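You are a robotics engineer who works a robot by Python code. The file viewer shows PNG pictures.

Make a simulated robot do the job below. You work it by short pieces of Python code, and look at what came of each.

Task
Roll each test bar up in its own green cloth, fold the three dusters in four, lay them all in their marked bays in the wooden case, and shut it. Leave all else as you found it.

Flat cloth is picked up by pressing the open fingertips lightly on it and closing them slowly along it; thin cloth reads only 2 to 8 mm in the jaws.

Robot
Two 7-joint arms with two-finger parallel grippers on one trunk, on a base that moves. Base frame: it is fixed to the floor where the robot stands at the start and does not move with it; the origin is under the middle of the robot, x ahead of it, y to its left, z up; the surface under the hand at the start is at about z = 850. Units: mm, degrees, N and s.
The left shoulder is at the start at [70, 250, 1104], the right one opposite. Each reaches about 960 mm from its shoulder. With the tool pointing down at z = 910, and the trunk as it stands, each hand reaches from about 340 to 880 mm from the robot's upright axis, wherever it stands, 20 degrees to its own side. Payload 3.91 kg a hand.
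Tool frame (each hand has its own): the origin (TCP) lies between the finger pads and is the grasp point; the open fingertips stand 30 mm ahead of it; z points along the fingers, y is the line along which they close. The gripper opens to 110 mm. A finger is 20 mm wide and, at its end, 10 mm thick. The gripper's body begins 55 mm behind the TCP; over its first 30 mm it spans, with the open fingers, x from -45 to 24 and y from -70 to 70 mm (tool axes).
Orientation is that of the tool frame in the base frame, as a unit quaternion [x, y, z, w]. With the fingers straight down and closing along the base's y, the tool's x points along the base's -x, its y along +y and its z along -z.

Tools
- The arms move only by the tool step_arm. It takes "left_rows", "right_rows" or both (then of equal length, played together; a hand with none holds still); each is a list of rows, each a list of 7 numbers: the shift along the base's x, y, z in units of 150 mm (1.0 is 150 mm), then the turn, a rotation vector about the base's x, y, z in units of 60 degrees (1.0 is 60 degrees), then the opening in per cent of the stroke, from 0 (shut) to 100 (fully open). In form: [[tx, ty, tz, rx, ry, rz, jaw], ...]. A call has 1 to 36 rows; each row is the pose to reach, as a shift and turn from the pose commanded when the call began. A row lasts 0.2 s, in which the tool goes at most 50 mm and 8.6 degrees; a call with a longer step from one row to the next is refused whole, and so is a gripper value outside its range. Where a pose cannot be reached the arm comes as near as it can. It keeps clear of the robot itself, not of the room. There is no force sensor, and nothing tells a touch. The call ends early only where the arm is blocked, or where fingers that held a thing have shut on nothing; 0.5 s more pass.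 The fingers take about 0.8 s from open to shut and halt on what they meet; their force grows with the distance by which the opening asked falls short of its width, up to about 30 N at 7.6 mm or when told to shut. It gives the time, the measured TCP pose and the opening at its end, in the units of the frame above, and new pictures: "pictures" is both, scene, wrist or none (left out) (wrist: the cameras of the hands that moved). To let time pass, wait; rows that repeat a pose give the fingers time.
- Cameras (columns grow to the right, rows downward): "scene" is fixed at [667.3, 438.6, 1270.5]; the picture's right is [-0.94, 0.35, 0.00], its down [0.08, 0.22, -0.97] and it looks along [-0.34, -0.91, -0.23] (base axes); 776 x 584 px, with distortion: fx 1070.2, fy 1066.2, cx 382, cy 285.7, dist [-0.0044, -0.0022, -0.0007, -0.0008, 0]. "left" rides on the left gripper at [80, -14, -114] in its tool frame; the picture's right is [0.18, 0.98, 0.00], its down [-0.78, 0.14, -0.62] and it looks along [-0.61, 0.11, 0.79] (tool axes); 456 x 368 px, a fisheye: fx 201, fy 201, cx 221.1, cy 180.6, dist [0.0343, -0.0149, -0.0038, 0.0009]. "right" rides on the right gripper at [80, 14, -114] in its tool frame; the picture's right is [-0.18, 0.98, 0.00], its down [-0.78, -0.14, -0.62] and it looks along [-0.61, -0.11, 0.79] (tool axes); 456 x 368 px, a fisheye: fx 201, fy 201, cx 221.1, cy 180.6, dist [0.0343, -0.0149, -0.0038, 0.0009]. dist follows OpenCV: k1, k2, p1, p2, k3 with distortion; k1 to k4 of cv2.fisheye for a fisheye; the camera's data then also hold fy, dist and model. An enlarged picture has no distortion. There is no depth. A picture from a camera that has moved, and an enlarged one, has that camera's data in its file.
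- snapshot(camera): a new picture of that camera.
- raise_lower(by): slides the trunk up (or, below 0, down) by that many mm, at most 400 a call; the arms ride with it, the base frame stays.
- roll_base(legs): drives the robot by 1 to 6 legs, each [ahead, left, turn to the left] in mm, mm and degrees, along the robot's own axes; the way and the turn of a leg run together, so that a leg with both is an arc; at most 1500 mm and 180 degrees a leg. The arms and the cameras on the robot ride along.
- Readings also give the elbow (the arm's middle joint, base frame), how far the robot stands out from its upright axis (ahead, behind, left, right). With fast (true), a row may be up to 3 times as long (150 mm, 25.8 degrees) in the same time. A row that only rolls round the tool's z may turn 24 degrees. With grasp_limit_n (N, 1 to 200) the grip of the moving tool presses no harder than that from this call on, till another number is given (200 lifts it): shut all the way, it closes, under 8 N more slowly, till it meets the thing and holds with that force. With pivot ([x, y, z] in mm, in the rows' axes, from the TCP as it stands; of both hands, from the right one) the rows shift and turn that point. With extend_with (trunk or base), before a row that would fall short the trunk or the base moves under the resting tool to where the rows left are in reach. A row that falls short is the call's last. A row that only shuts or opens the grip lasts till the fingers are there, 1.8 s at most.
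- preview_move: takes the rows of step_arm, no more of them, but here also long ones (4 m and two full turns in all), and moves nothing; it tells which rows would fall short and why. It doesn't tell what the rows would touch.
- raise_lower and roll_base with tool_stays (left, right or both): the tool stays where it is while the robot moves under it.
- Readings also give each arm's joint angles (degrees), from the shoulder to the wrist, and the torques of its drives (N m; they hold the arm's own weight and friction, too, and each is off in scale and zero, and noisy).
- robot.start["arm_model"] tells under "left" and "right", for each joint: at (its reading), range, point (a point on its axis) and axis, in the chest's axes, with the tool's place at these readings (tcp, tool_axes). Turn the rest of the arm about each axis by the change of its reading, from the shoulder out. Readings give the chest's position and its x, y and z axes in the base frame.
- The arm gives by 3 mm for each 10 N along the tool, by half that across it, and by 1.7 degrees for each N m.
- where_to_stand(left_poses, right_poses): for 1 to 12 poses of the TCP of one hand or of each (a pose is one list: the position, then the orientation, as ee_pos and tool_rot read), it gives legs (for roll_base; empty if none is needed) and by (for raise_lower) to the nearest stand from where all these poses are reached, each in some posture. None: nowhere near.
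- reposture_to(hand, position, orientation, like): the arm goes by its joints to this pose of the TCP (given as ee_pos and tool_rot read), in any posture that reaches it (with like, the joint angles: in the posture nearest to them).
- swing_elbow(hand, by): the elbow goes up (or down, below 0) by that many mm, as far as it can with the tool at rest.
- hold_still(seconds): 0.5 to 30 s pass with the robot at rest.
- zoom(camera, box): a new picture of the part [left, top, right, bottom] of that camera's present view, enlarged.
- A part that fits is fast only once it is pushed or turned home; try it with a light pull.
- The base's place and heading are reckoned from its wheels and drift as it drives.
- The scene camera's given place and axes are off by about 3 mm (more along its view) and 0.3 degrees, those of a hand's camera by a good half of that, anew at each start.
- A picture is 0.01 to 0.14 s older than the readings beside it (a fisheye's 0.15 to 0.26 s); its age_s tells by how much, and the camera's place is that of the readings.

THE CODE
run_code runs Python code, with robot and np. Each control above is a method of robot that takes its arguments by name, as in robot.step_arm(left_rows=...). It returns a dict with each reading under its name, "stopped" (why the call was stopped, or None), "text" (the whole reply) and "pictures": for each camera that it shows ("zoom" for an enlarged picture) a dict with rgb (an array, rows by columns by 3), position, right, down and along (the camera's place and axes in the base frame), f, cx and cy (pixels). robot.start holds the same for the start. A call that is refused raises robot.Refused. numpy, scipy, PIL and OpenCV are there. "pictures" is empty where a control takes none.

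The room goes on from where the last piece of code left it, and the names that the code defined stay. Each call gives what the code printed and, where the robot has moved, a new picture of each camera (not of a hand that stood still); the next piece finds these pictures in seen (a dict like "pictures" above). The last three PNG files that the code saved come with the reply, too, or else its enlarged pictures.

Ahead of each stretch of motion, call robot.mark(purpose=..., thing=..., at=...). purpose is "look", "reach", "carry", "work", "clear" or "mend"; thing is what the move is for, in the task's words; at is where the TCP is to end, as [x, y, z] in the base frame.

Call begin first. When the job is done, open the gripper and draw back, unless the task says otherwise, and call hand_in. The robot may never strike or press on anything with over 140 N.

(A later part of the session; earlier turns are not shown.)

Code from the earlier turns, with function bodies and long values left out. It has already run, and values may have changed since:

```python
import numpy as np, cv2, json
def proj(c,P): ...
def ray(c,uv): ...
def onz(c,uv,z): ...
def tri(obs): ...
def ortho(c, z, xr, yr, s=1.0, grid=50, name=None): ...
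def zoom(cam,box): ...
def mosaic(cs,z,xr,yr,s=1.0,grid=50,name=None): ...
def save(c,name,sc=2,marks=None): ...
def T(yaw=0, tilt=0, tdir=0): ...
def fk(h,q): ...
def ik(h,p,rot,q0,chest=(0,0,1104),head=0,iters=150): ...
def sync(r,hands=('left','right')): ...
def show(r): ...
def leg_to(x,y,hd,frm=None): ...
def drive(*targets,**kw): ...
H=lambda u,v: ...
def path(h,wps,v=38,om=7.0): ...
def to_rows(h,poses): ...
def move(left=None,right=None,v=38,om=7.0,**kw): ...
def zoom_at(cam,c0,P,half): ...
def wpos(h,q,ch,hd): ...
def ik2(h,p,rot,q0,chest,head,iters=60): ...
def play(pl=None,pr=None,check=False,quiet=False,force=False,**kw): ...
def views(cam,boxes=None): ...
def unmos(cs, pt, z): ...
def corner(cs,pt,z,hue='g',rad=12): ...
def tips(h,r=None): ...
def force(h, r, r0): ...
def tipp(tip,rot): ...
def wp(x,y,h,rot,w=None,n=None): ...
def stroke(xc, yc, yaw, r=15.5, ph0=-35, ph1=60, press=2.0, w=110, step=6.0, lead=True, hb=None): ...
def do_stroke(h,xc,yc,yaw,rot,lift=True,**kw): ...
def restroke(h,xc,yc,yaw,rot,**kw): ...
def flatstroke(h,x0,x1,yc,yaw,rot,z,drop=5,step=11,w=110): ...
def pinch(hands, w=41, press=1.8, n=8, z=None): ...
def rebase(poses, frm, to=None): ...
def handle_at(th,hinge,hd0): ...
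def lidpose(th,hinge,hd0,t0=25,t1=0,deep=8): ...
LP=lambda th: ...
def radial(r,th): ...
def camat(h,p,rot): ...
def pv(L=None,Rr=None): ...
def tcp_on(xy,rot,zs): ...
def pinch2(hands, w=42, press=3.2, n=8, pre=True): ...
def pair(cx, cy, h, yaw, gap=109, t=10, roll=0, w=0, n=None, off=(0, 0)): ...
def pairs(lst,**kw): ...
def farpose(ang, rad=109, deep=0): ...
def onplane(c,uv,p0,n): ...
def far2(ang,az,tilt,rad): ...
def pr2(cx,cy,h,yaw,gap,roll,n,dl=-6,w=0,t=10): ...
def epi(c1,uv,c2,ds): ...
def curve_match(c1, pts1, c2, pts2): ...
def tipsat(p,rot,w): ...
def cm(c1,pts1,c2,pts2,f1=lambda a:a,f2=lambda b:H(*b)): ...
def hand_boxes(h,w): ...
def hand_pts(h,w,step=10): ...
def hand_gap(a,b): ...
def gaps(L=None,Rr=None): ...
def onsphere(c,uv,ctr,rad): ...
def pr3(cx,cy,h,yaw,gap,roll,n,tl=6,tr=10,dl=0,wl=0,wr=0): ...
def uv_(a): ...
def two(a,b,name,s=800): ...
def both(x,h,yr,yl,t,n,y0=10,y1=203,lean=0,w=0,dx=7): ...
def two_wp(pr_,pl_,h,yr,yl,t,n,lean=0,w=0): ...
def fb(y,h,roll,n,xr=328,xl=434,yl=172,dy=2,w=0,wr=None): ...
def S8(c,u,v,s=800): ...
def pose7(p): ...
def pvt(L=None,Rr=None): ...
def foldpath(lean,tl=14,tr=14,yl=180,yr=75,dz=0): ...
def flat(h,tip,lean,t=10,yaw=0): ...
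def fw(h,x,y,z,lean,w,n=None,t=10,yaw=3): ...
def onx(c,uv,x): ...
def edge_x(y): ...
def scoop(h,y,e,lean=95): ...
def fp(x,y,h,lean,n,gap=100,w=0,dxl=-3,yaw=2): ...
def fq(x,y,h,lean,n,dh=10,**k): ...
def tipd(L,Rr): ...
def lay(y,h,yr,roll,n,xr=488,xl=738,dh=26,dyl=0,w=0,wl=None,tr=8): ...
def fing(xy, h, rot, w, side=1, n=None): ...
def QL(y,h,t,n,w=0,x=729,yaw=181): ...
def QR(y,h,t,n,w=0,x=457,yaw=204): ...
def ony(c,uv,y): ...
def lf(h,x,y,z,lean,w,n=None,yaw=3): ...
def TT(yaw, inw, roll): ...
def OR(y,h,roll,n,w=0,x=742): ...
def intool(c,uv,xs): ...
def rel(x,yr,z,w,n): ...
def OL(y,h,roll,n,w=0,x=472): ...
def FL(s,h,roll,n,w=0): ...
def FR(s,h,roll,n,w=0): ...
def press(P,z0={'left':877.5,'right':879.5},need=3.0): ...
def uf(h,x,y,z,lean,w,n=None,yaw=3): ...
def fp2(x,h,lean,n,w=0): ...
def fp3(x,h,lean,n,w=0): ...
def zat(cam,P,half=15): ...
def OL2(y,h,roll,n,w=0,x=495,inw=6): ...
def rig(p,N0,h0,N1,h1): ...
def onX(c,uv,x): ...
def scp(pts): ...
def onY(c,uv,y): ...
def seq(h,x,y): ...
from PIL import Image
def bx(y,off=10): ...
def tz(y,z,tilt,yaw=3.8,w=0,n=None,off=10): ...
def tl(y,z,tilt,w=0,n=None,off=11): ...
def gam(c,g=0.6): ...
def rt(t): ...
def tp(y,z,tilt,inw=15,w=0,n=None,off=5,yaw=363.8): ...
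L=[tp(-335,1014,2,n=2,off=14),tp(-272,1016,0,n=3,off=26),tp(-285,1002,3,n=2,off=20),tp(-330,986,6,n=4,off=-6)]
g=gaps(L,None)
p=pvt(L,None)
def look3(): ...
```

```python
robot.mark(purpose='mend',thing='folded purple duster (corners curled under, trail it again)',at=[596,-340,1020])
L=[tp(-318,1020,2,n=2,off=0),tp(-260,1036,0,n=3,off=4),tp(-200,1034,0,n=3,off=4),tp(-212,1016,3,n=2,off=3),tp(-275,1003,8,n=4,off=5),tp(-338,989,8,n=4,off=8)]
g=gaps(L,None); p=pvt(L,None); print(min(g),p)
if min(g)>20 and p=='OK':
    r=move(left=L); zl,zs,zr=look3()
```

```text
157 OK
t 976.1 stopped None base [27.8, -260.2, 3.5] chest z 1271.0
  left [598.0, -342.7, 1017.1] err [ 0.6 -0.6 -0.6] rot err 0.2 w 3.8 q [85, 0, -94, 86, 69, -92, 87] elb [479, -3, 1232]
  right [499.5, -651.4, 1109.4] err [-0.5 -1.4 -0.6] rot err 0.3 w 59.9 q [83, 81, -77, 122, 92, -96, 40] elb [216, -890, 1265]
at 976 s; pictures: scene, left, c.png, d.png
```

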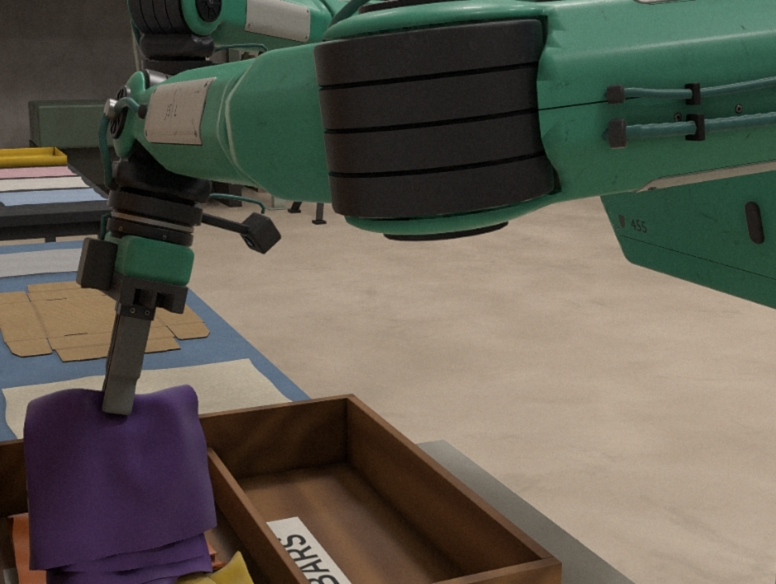

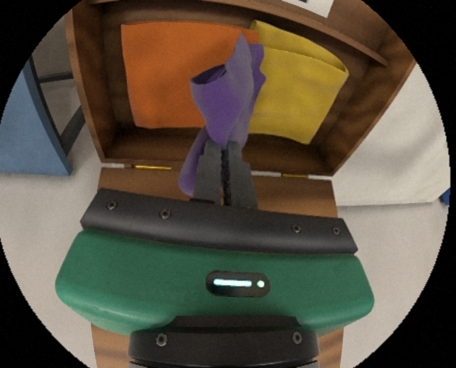

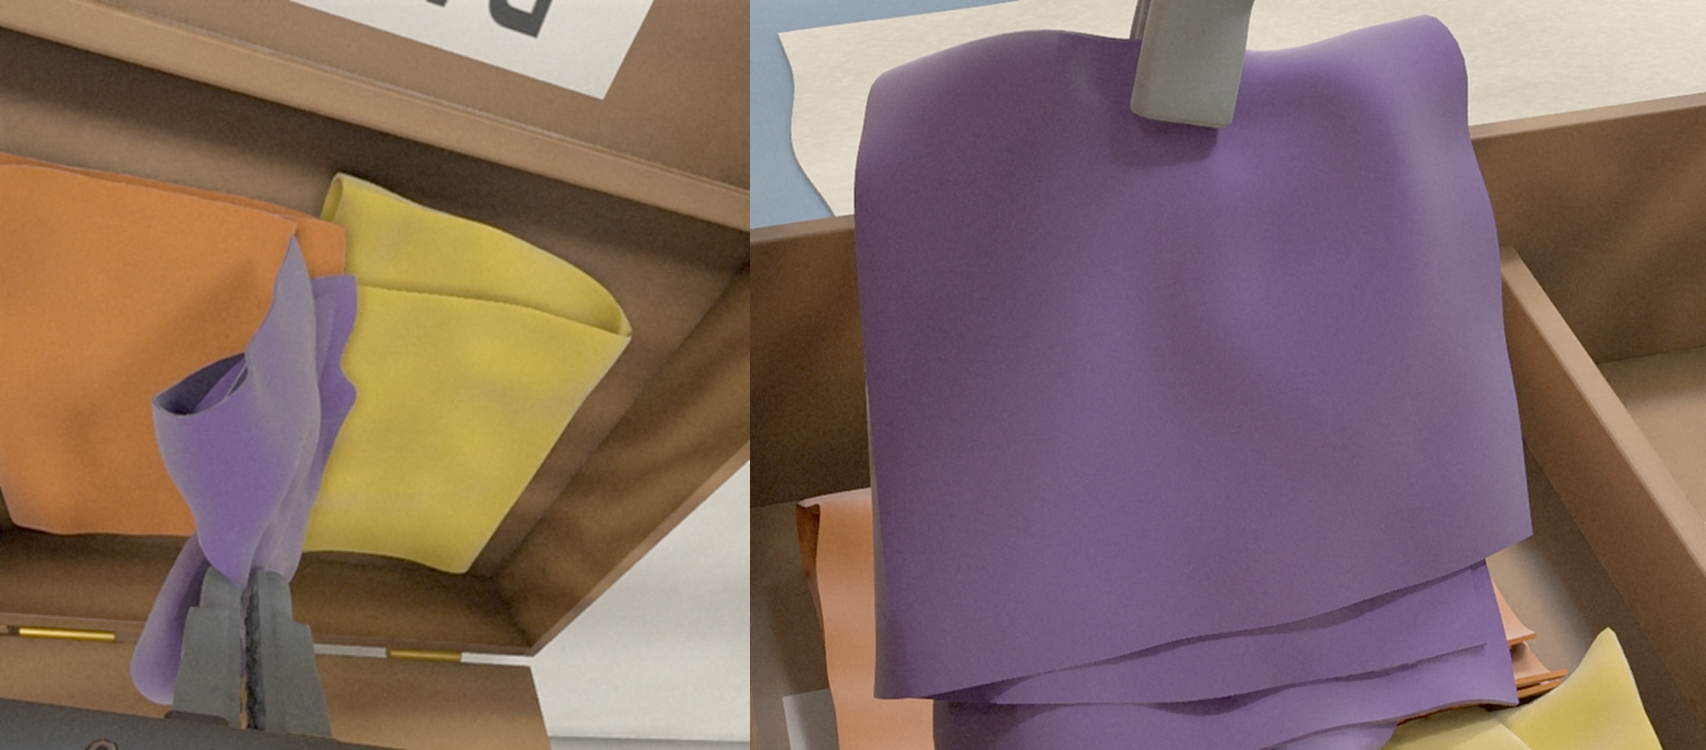

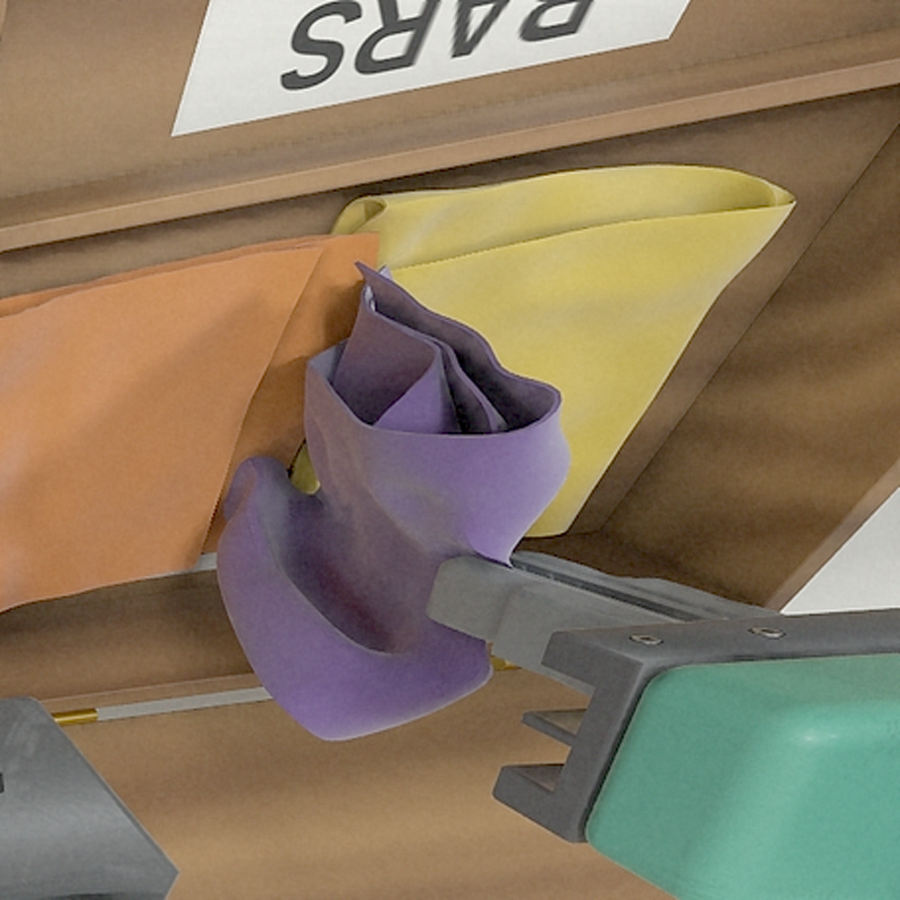

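```python
z2=zoom('left',[232,30,292,110]); z=zoom('scene',[110,530,230,584]); z3=zoom('right',[352,128,386,168])
Image.fromarray(np.hstack([cv2.resize(gam(z2,0.6),(675,900),interpolation=cv2.INTER_CUBIC),cv2.resize(gam(z3,0.55),(765,900),interpolation=cv2.INTER_CUBIC)])).save('d.png')
Image.fromarray(cv2.resize(gam(z,0.55),(1100,int(1100*z['rgb'].shape[0]/z['rgb'].shape[1])),interpolation=cv2.INTER_CUBIC)).save('c.png')
```

```text
at 976 s; pictures: d.png, c.png
```

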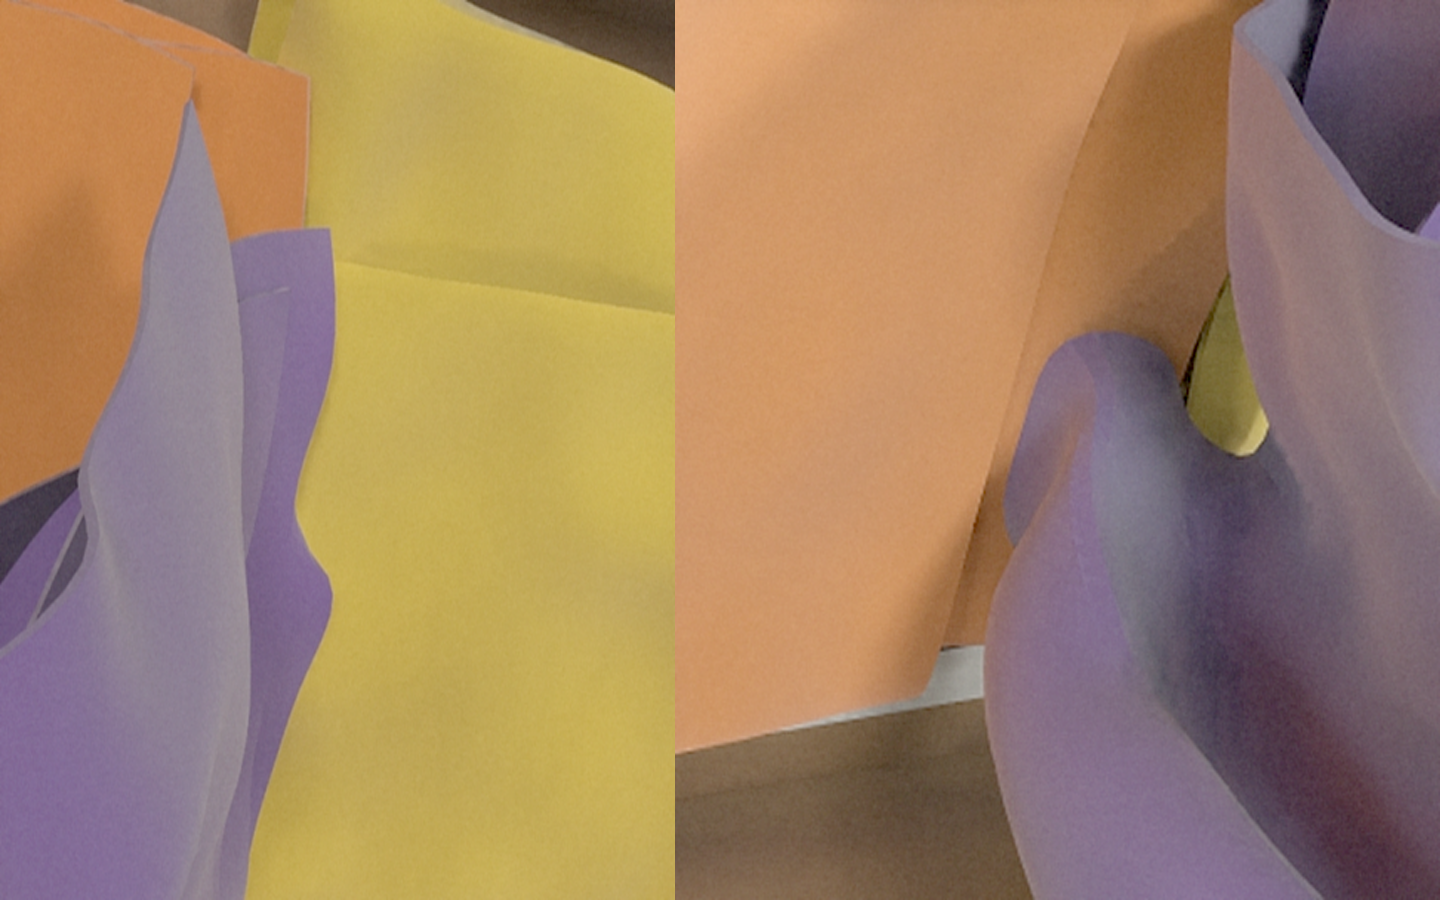

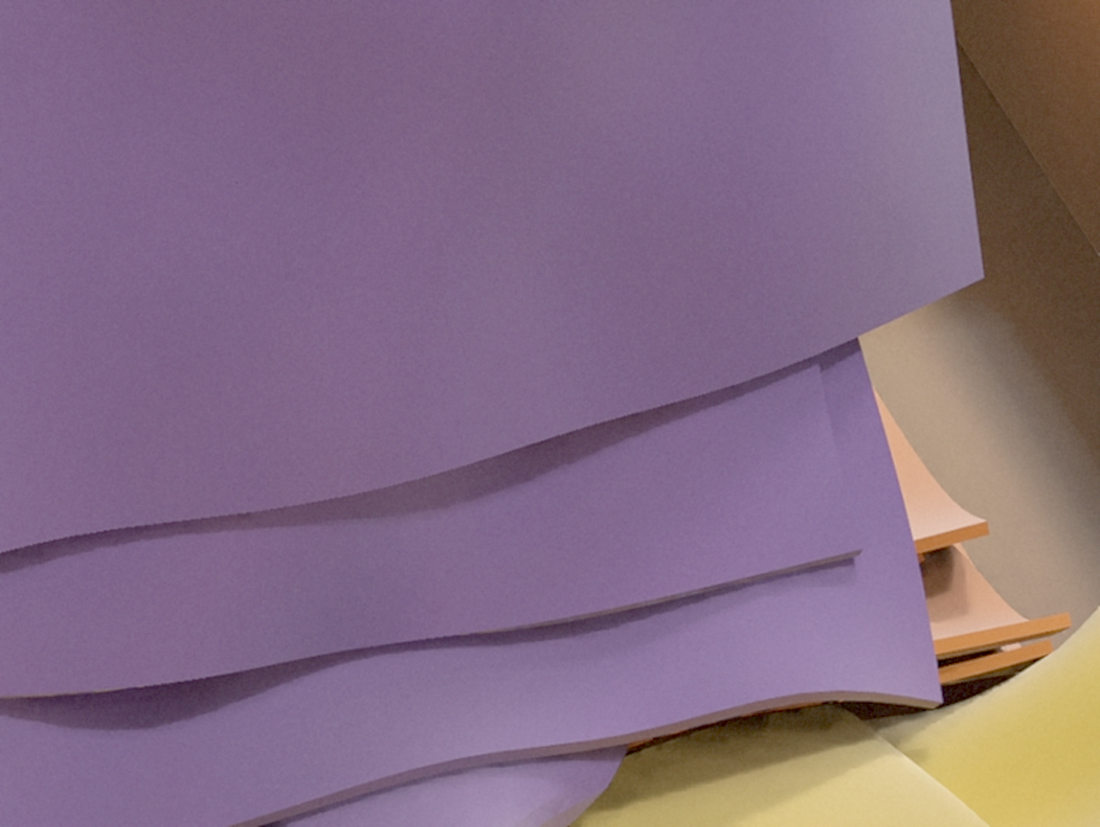

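```python
L=[tp(-370,990,8,n=3,off=13)]
p=pvt(L,None); print(p)
def look4():
    z2=zoom('left',[232,30,312,130]); z=zoom('scene',[20,510,230,584]); z3=zoom('right',[335,105,405,195])
    Image.fromarray(np.hstack([cv2.resize(gam(z2,0.6),(720,900),interpolation=cv2.INTER_CUBIC),cv2.resize(gam(z3,0.55),(700,900),interpolation=cv2.INTER_CUBIC)])).save('d.png')
    Image.fromarray(cv2.resize(gam(z,0.55),(1200,int(1200*z['rgb'].shape[0]/z['rgb'].shape[1])),interpolation=cv2.INTER_CUBIC)).save('c.png')
    return z2,z,z3
if p=='OK':
    r=move(left=L); z2,z,z3=look4()
```

```text
OK
t 977.4 stopped None base [27.8, -260.2, 3.5] chest z 1271.0
  left [605.0, -375.1, 1017.8] err [ 0.5 -1.  -0.9] rot err 0.2 w 3.8 q [84, -5, -94, 79, 69, -92, 86] elb [477, -37, 1230]
  right [499.4, -651.3, 1109.4] err [-0.6 -1.3 -0.6] rot err 0.3 w 59.9 q [83, 81, -77, 122, 92, -96, 40] elb [216, -890, 1265]
at 977 s; pictures: scene, left, d.png, c.png
```

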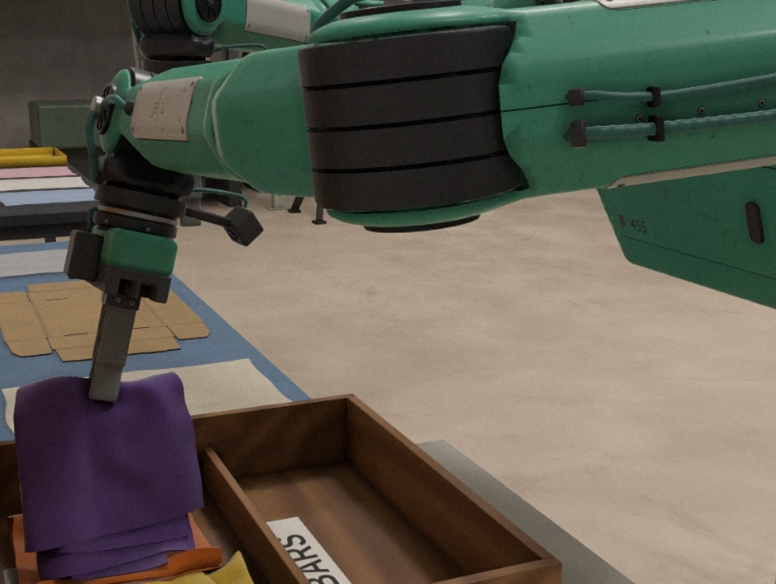

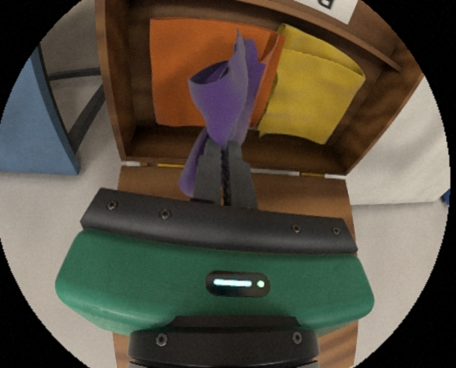

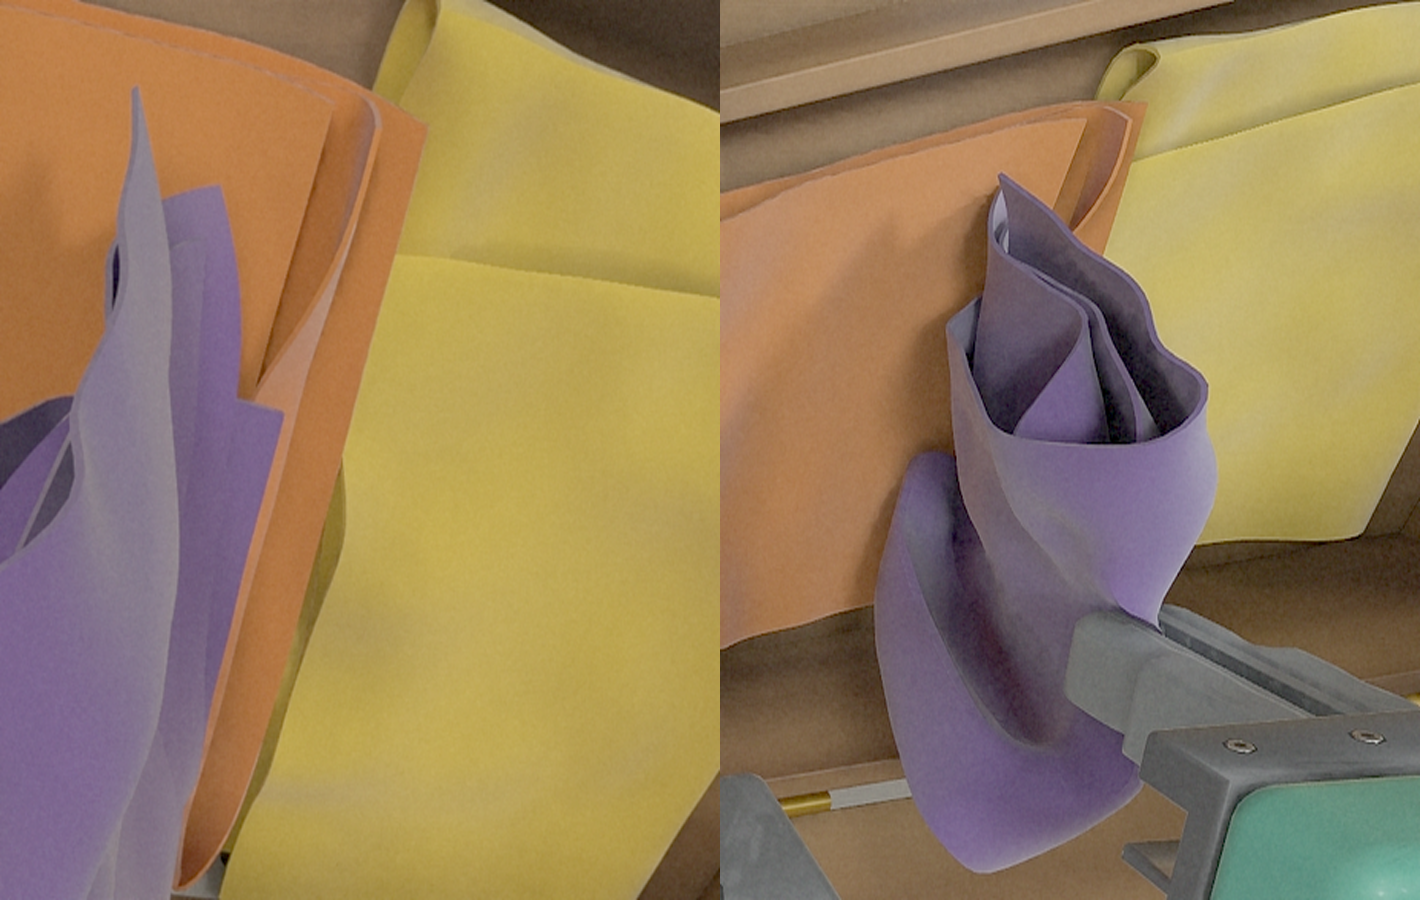

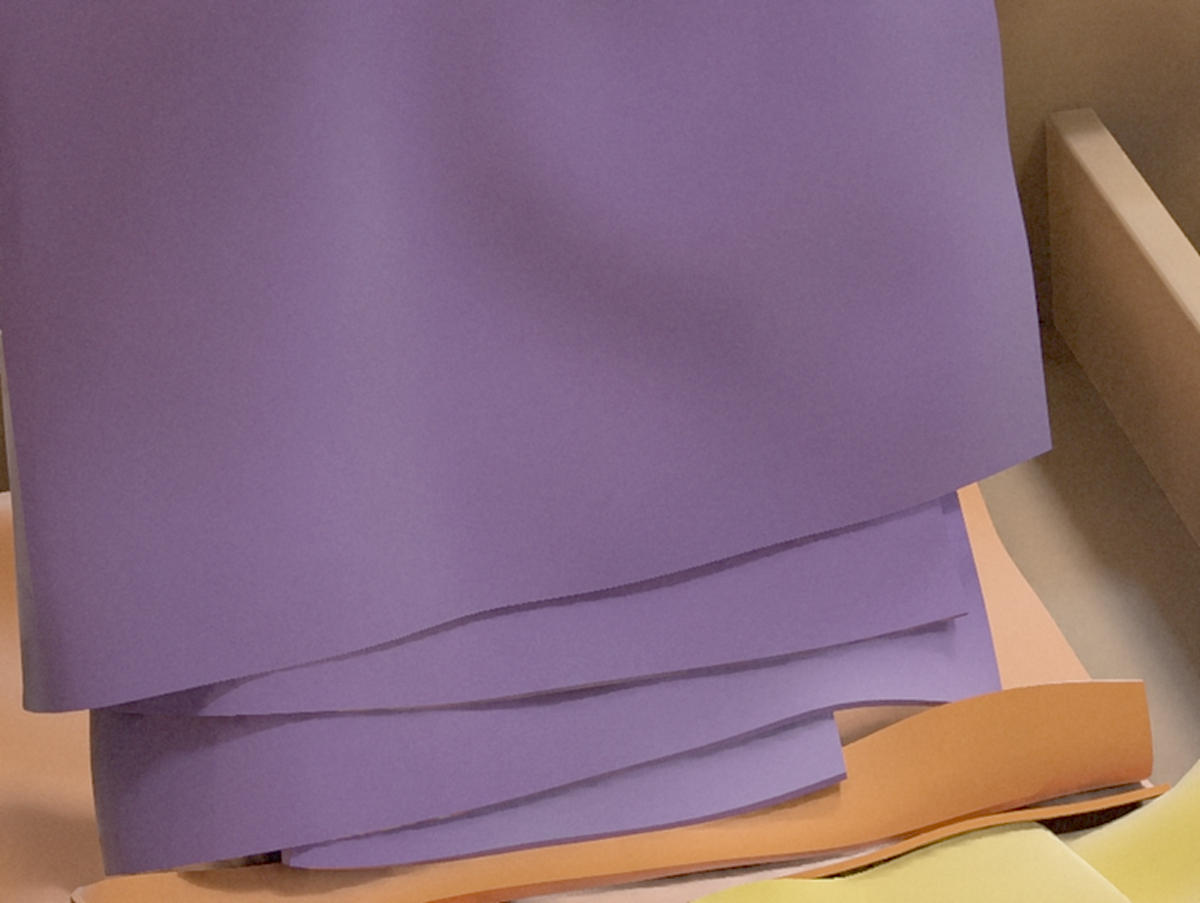

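```python
L=[tp(-386,991,8,n=2,off=13)]
p=pvt(L,None); print(p)
if p=='OK':
    r=move(left=L); z2,z,z3=look4()
```

```text
OK
t 978.8 stopped None base [27.8, -260.2, 3.5] chest z 1270.9
  left [605.8, -390.9, 1018.9] err [ 0.3 -0.8 -0.8] rot err 0.2 w 3.8 q [84, -7, -93, 77, 69, -92, 85] elb [476, -53, 1230]
  right [499.4, -651.3, 1109.4] err [-0.6 -1.3 -0.6] rot err 0.3 w 59.9 q [83, 81, -77, 122, 92, -96, 40] elb [216, -890, 1265]
at 979 s; pictures: scene, left, d.png, c.png
```

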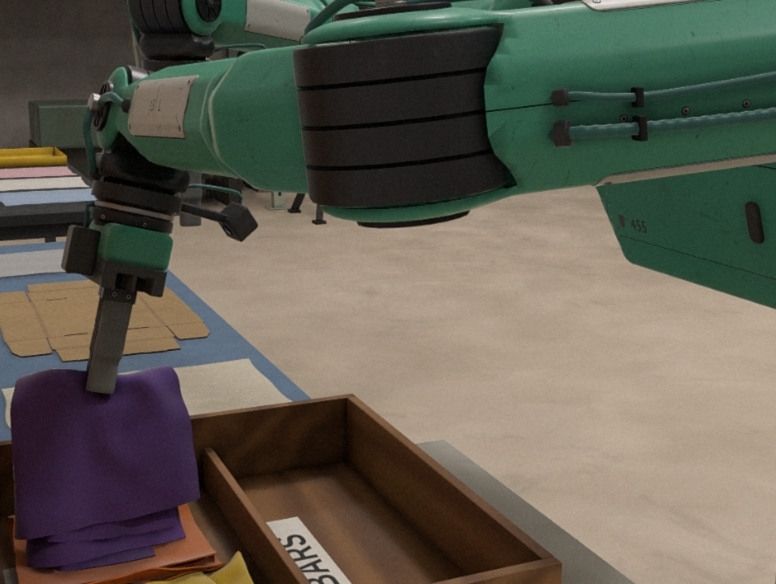

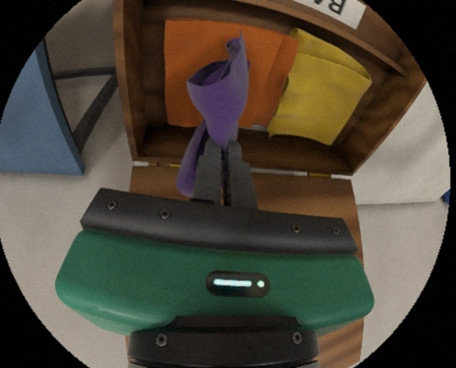

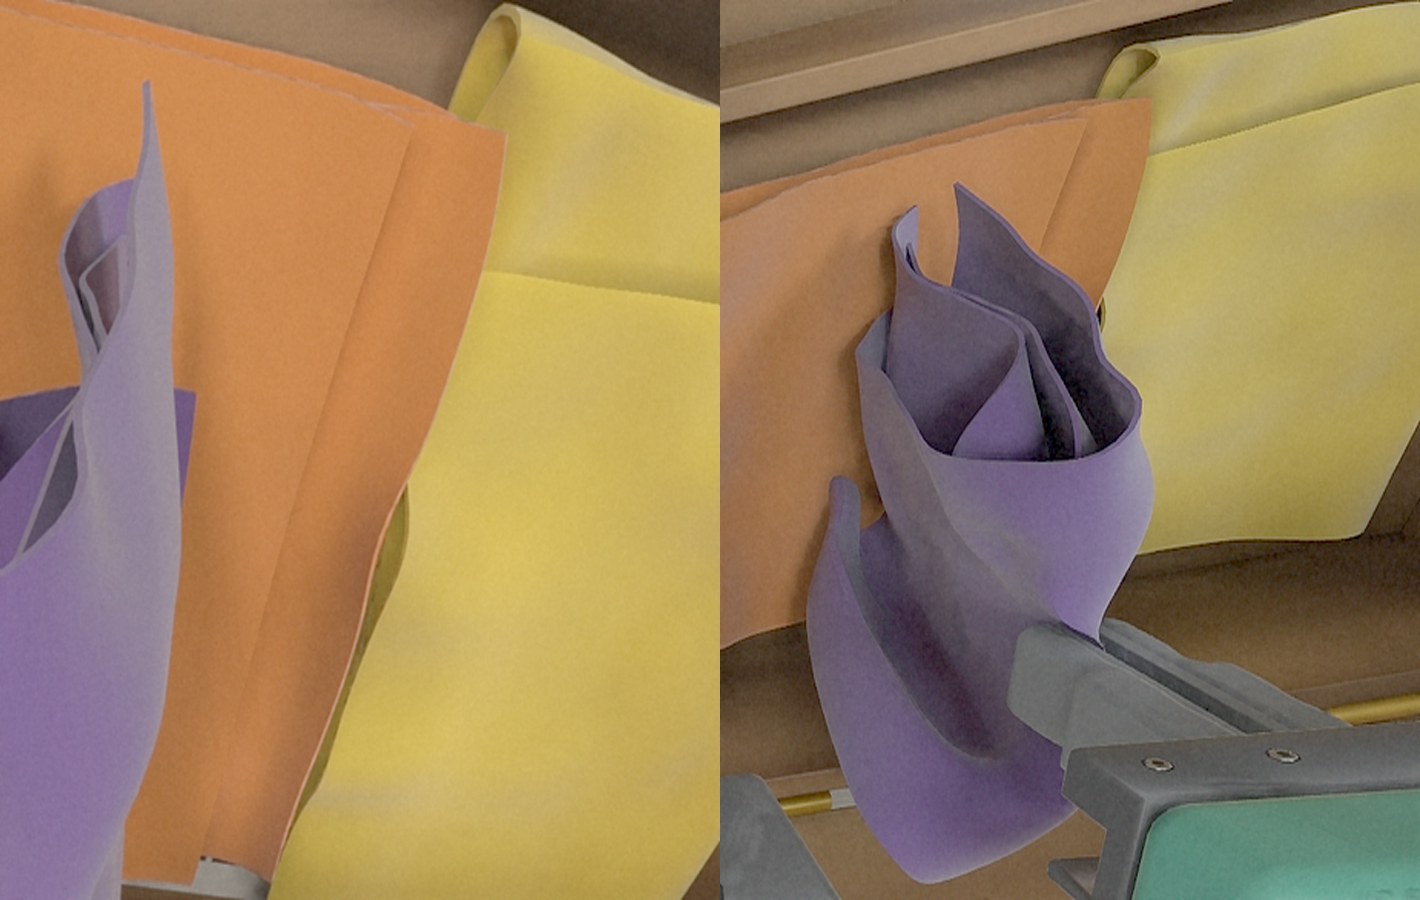

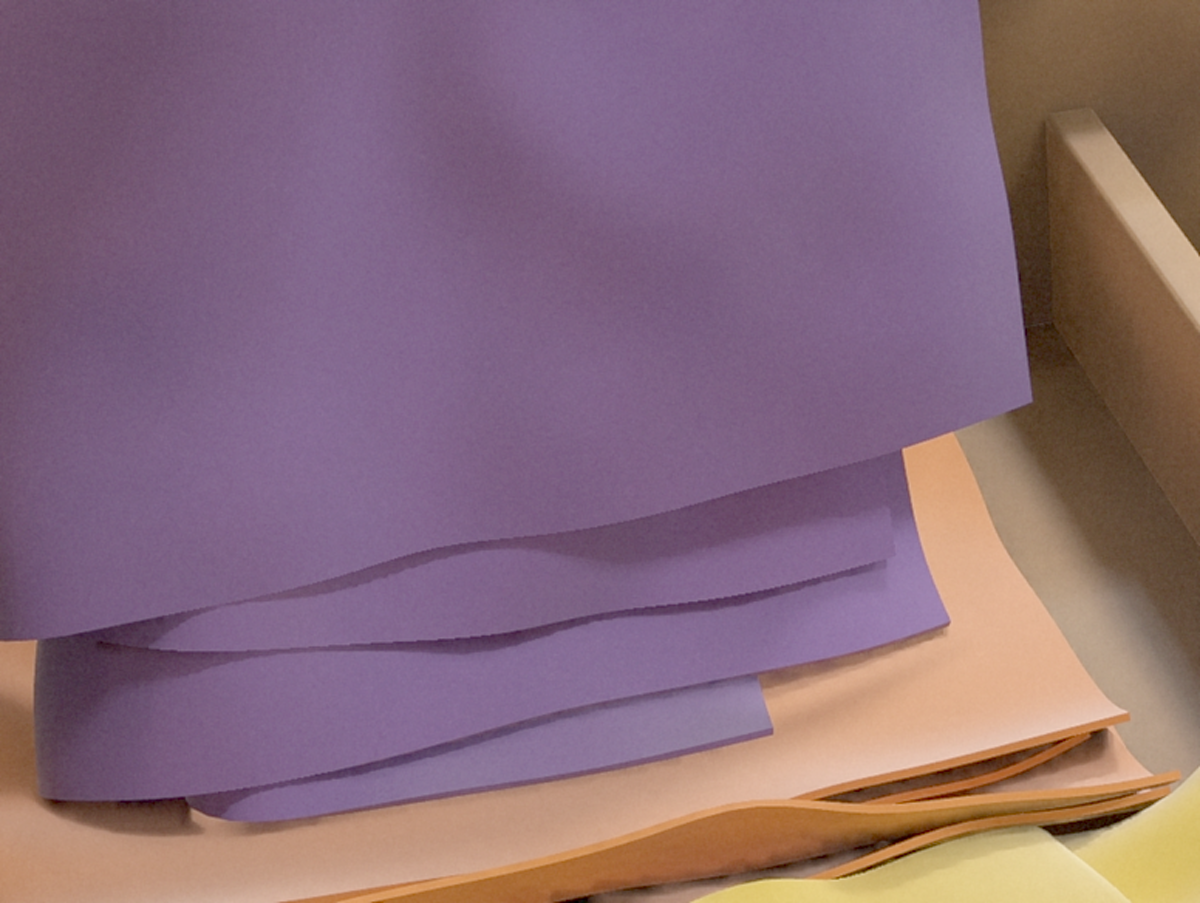

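```python
robot.mark(purpose='carry',thing='folded purple duster',at=[612,-420,915])
L=[tp(-366,987,8,n=2,off=14),tp(-345,978,8,n=2,off=16),tp(-344,962,8,n=2,off=16)]
p=pvt(L,None); print(p)
if p=='OK':
    r=move(left=L); z2,z,z3=look4()
```

```text
OK
t 980.4 stopped None base [27.8, -260.2, 3.5] chest z 1267.5
  left [606.7, -348.8, 990.5] err [ 0.9 -0.7 -0.2] rot err 0.2 w 3.8 q [83, -2, -96, 82, 68, -89, 86] elb [477, -13, 1218]
  right [499.5, -651.3, 1109.4] err [-0.5 -1.3 -0.6] rot err 0.3 w 59.9 q [83, 81, -77, 122, 92, -96, 40] elb [216, -890, 1262]
at 980 s; pictures: scene, left, d.png, c.png
```

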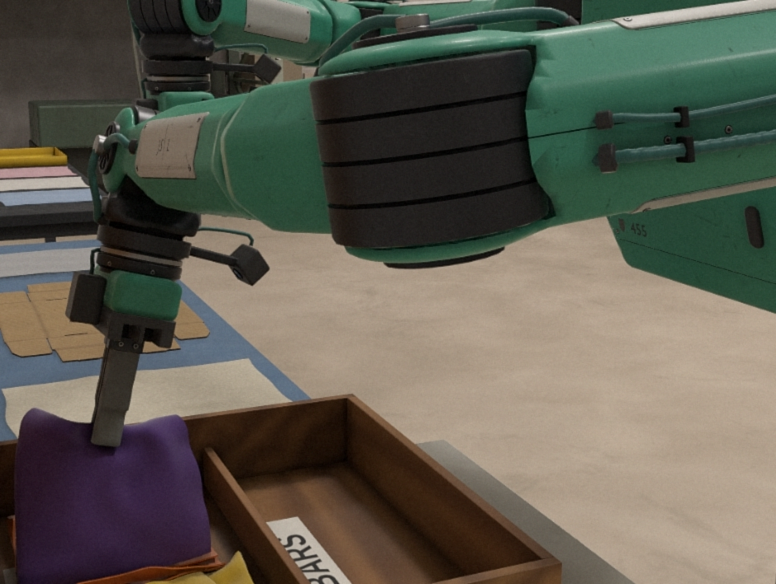

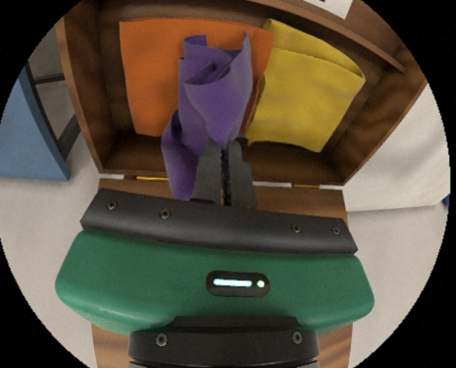

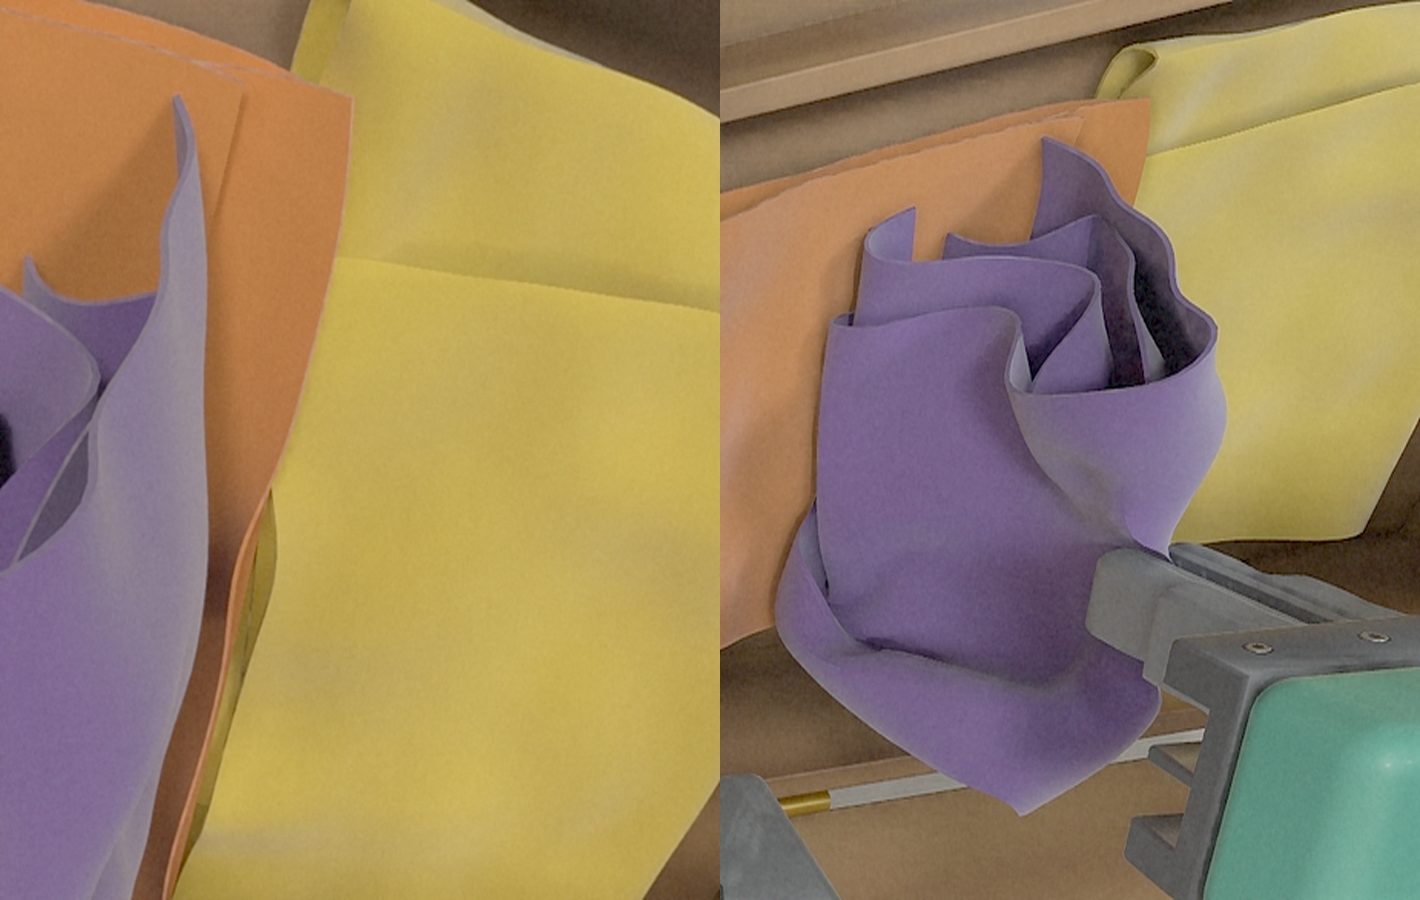

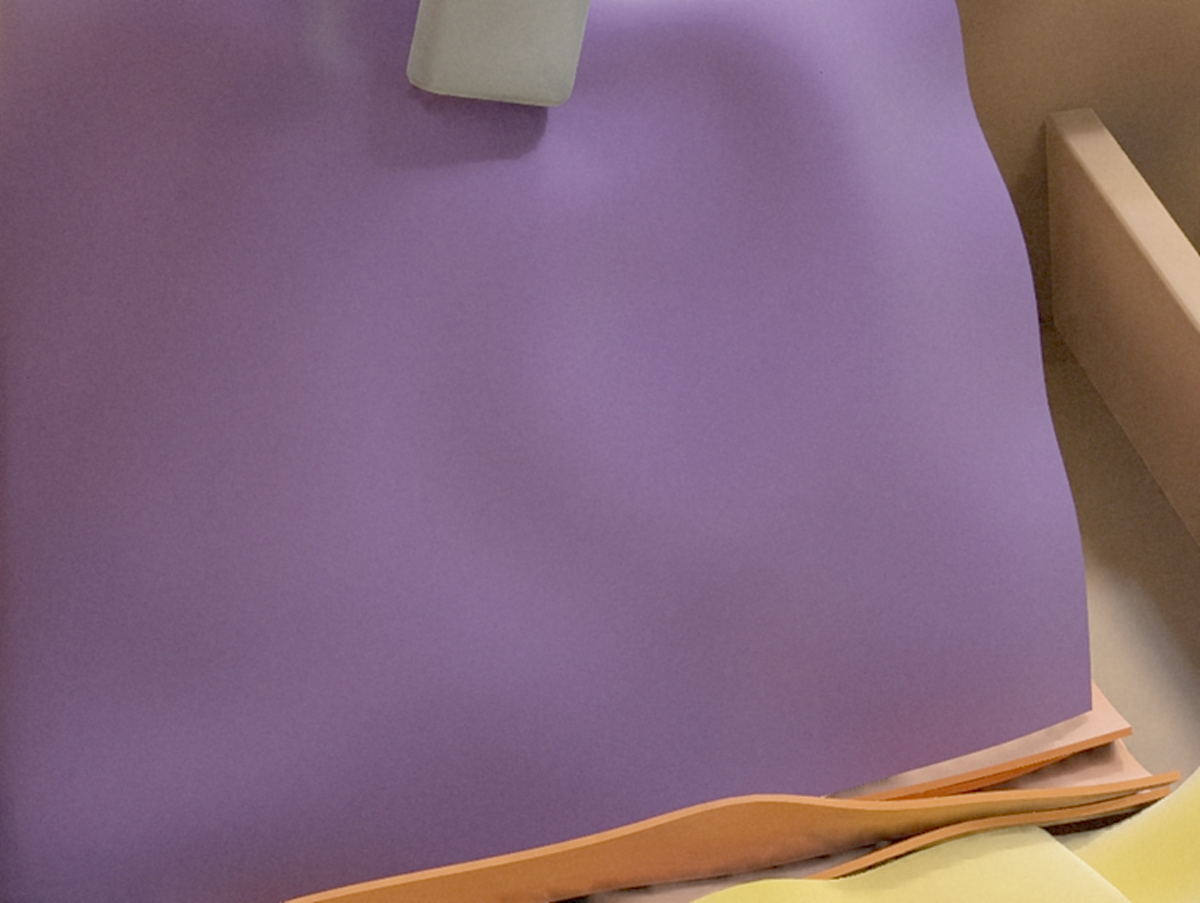

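```python
robot.mark(purpose='mend',thing='folded purple duster (no room for its fold, lay it further left)',at=[598,-265,1025])
L=[tp(-362,1000,6,n=2,off=14),tp(-340,1034,2,n=2,off=10),tp(-250,1040,0,n=4,off=6),tp(-168,1036,0,n=4,off=3),tp(-172,1016,3,n=2,off=3),tp(-218,1004,8,n=3,off=6),tp(-268,997,8,n=3,off=10)]
g=gaps(L,None); p=pvt(L,None); print(min(g),p)
def look4():
    z2=zoom('left',[200,20,320,170]); z3=zoom('right',[365,100,445,190])
    Image.fromarray(np.hstack([cv2.resize(gam(z2,0.6),(720,900),interpolation=cv2.INTER_CUBIC),cv2.resize(gam(z3,0.55),(800,900),interpolation=cv2.INTER_CUBIC)])).save('d.png')
    return z2,z3
if min(g)>20 and p=='OK':
    r=move(left=L); z2,z3=look4()
```

```text
137 OK
t 984.9 stopped None base [27.8, -260.2, 3.5] chest z 1267.9
  left [595.4, -272.2, 1025.4] err [ 0.7 -0.1 -0.3] rot err 0.2 w 3.8 q [85, 10, -93, 95, 69, -92, 86] elb [473, 67, 1234]
  right [499.5, -651.2, 1109.5] err [-0.5 -1.2 -0.5] rot err 0.3 w 59.9 q [83, 81, -77, 122, 92, -96, 40] elb [216, -890, 1263]
at 985 s; pictures: scene, left, d.png
```

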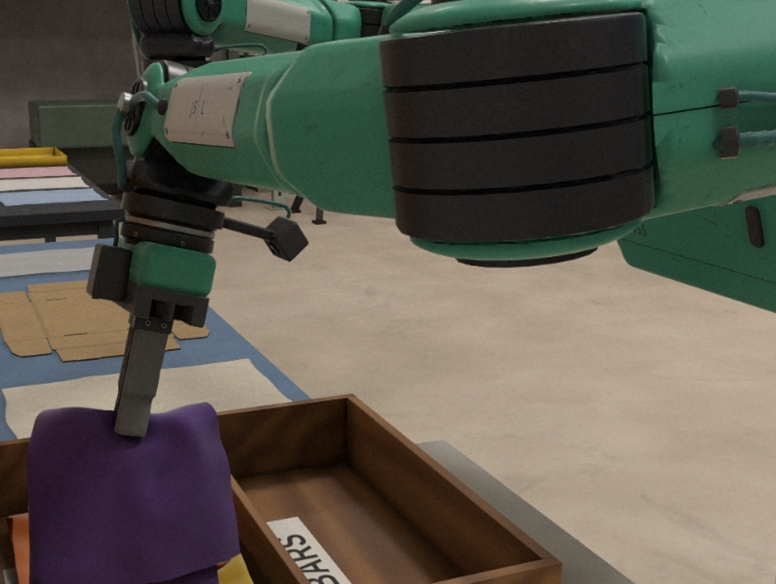

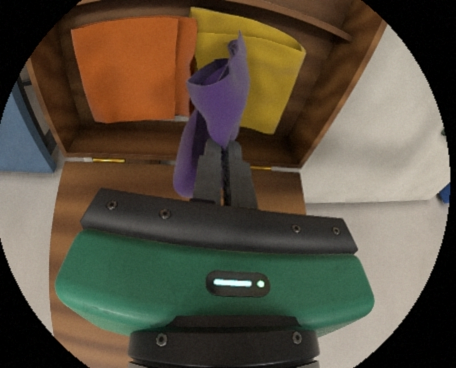

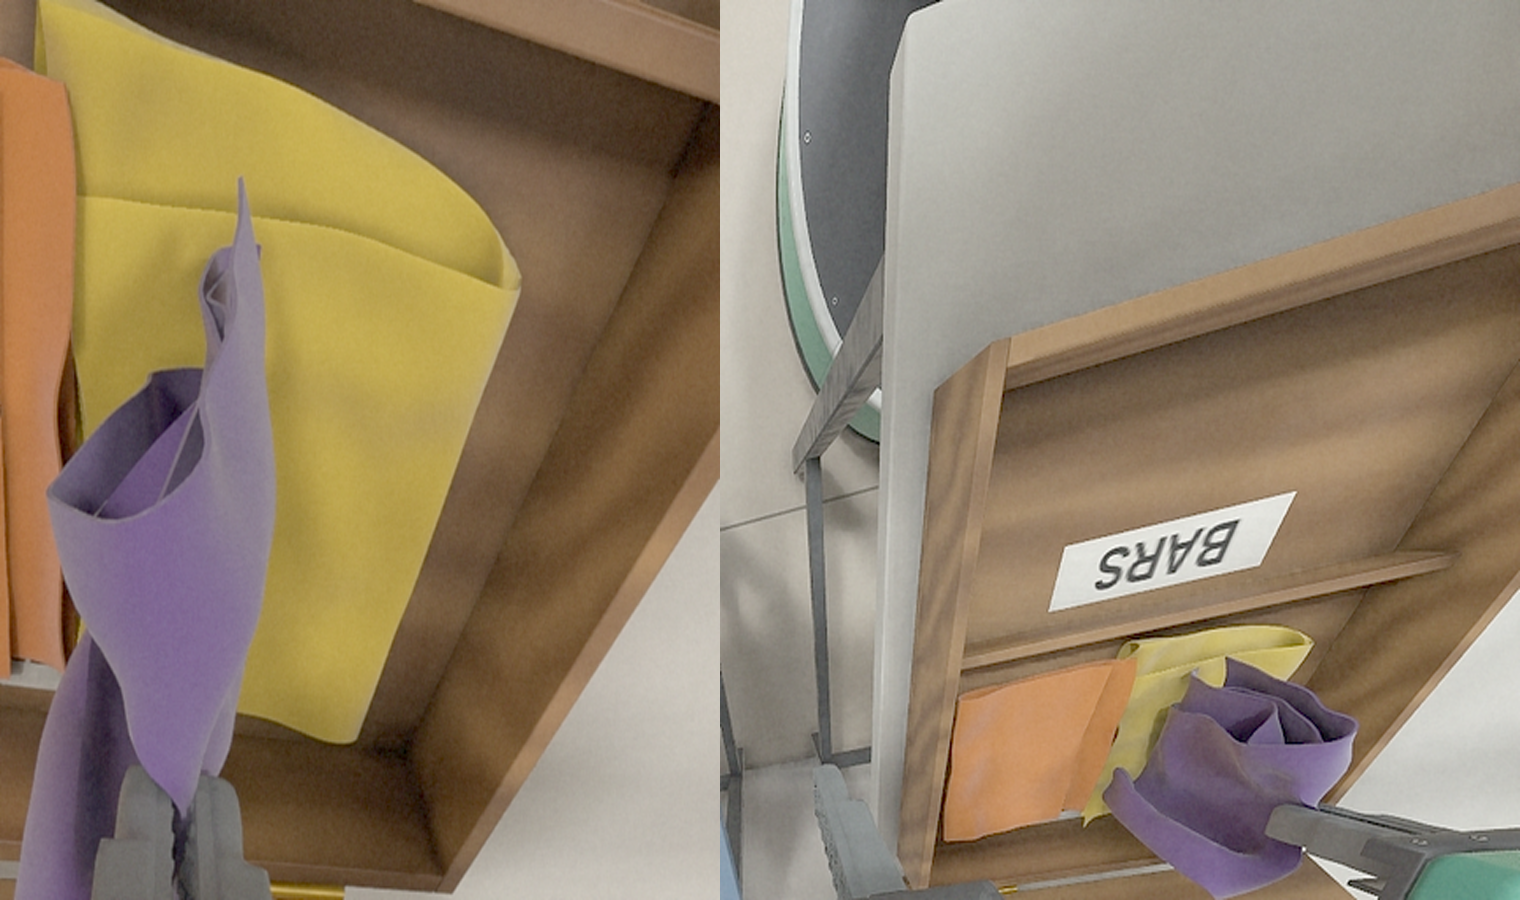

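```python
robot.mark(purpose='carry',thing='folded purple duster',at=[608,-355,918])
L=[tp(-282,990,9,n=2,off=11),tp(-258,989,10,n=2,off=12),tp(-266,980,11,n=2,off=12),tp(-278,962,12,n=2,off=12)]
p=pvt(L,None); print(p)
def look4():
    z2=zoom('left',[170,20,320,170]); z3=zoom('right',[358,105,418,185])
    Image.fromarray(np.hstack([cv2.resize(gam(z2,0.6),(900,900),interpolation=cv2.INTER_CUBIC),cv2.resize(gam(z3,0.55),(675,900),interpolation=cv2.INTER_CUBIC)])).save('d.png')
    return z2,z3
if p=='OK':
    r=move(left=L); z2,z3=look4()
```

```text
OK
t 986.9 stopped None base [27.8, -260.2, 3.5] chest z 1267.9
  left [598.7, -285.3, 989.6] err [ 1.3 -1.1 -0.7] rot err 0.3 w 3.8 q [83, 6, -96, 90, 66, -93, 86] elb [475, 38, 1217]
  right [499.5, -651.5, 1109.3] err [-0.5 -1.5 -0.7] rot err 0.3 w 59.9 q [83, 81, -77, 122, 92, -96, 40] elb [216, -890, 1263]
at 987 s; pictures: scene, left, d.png
```

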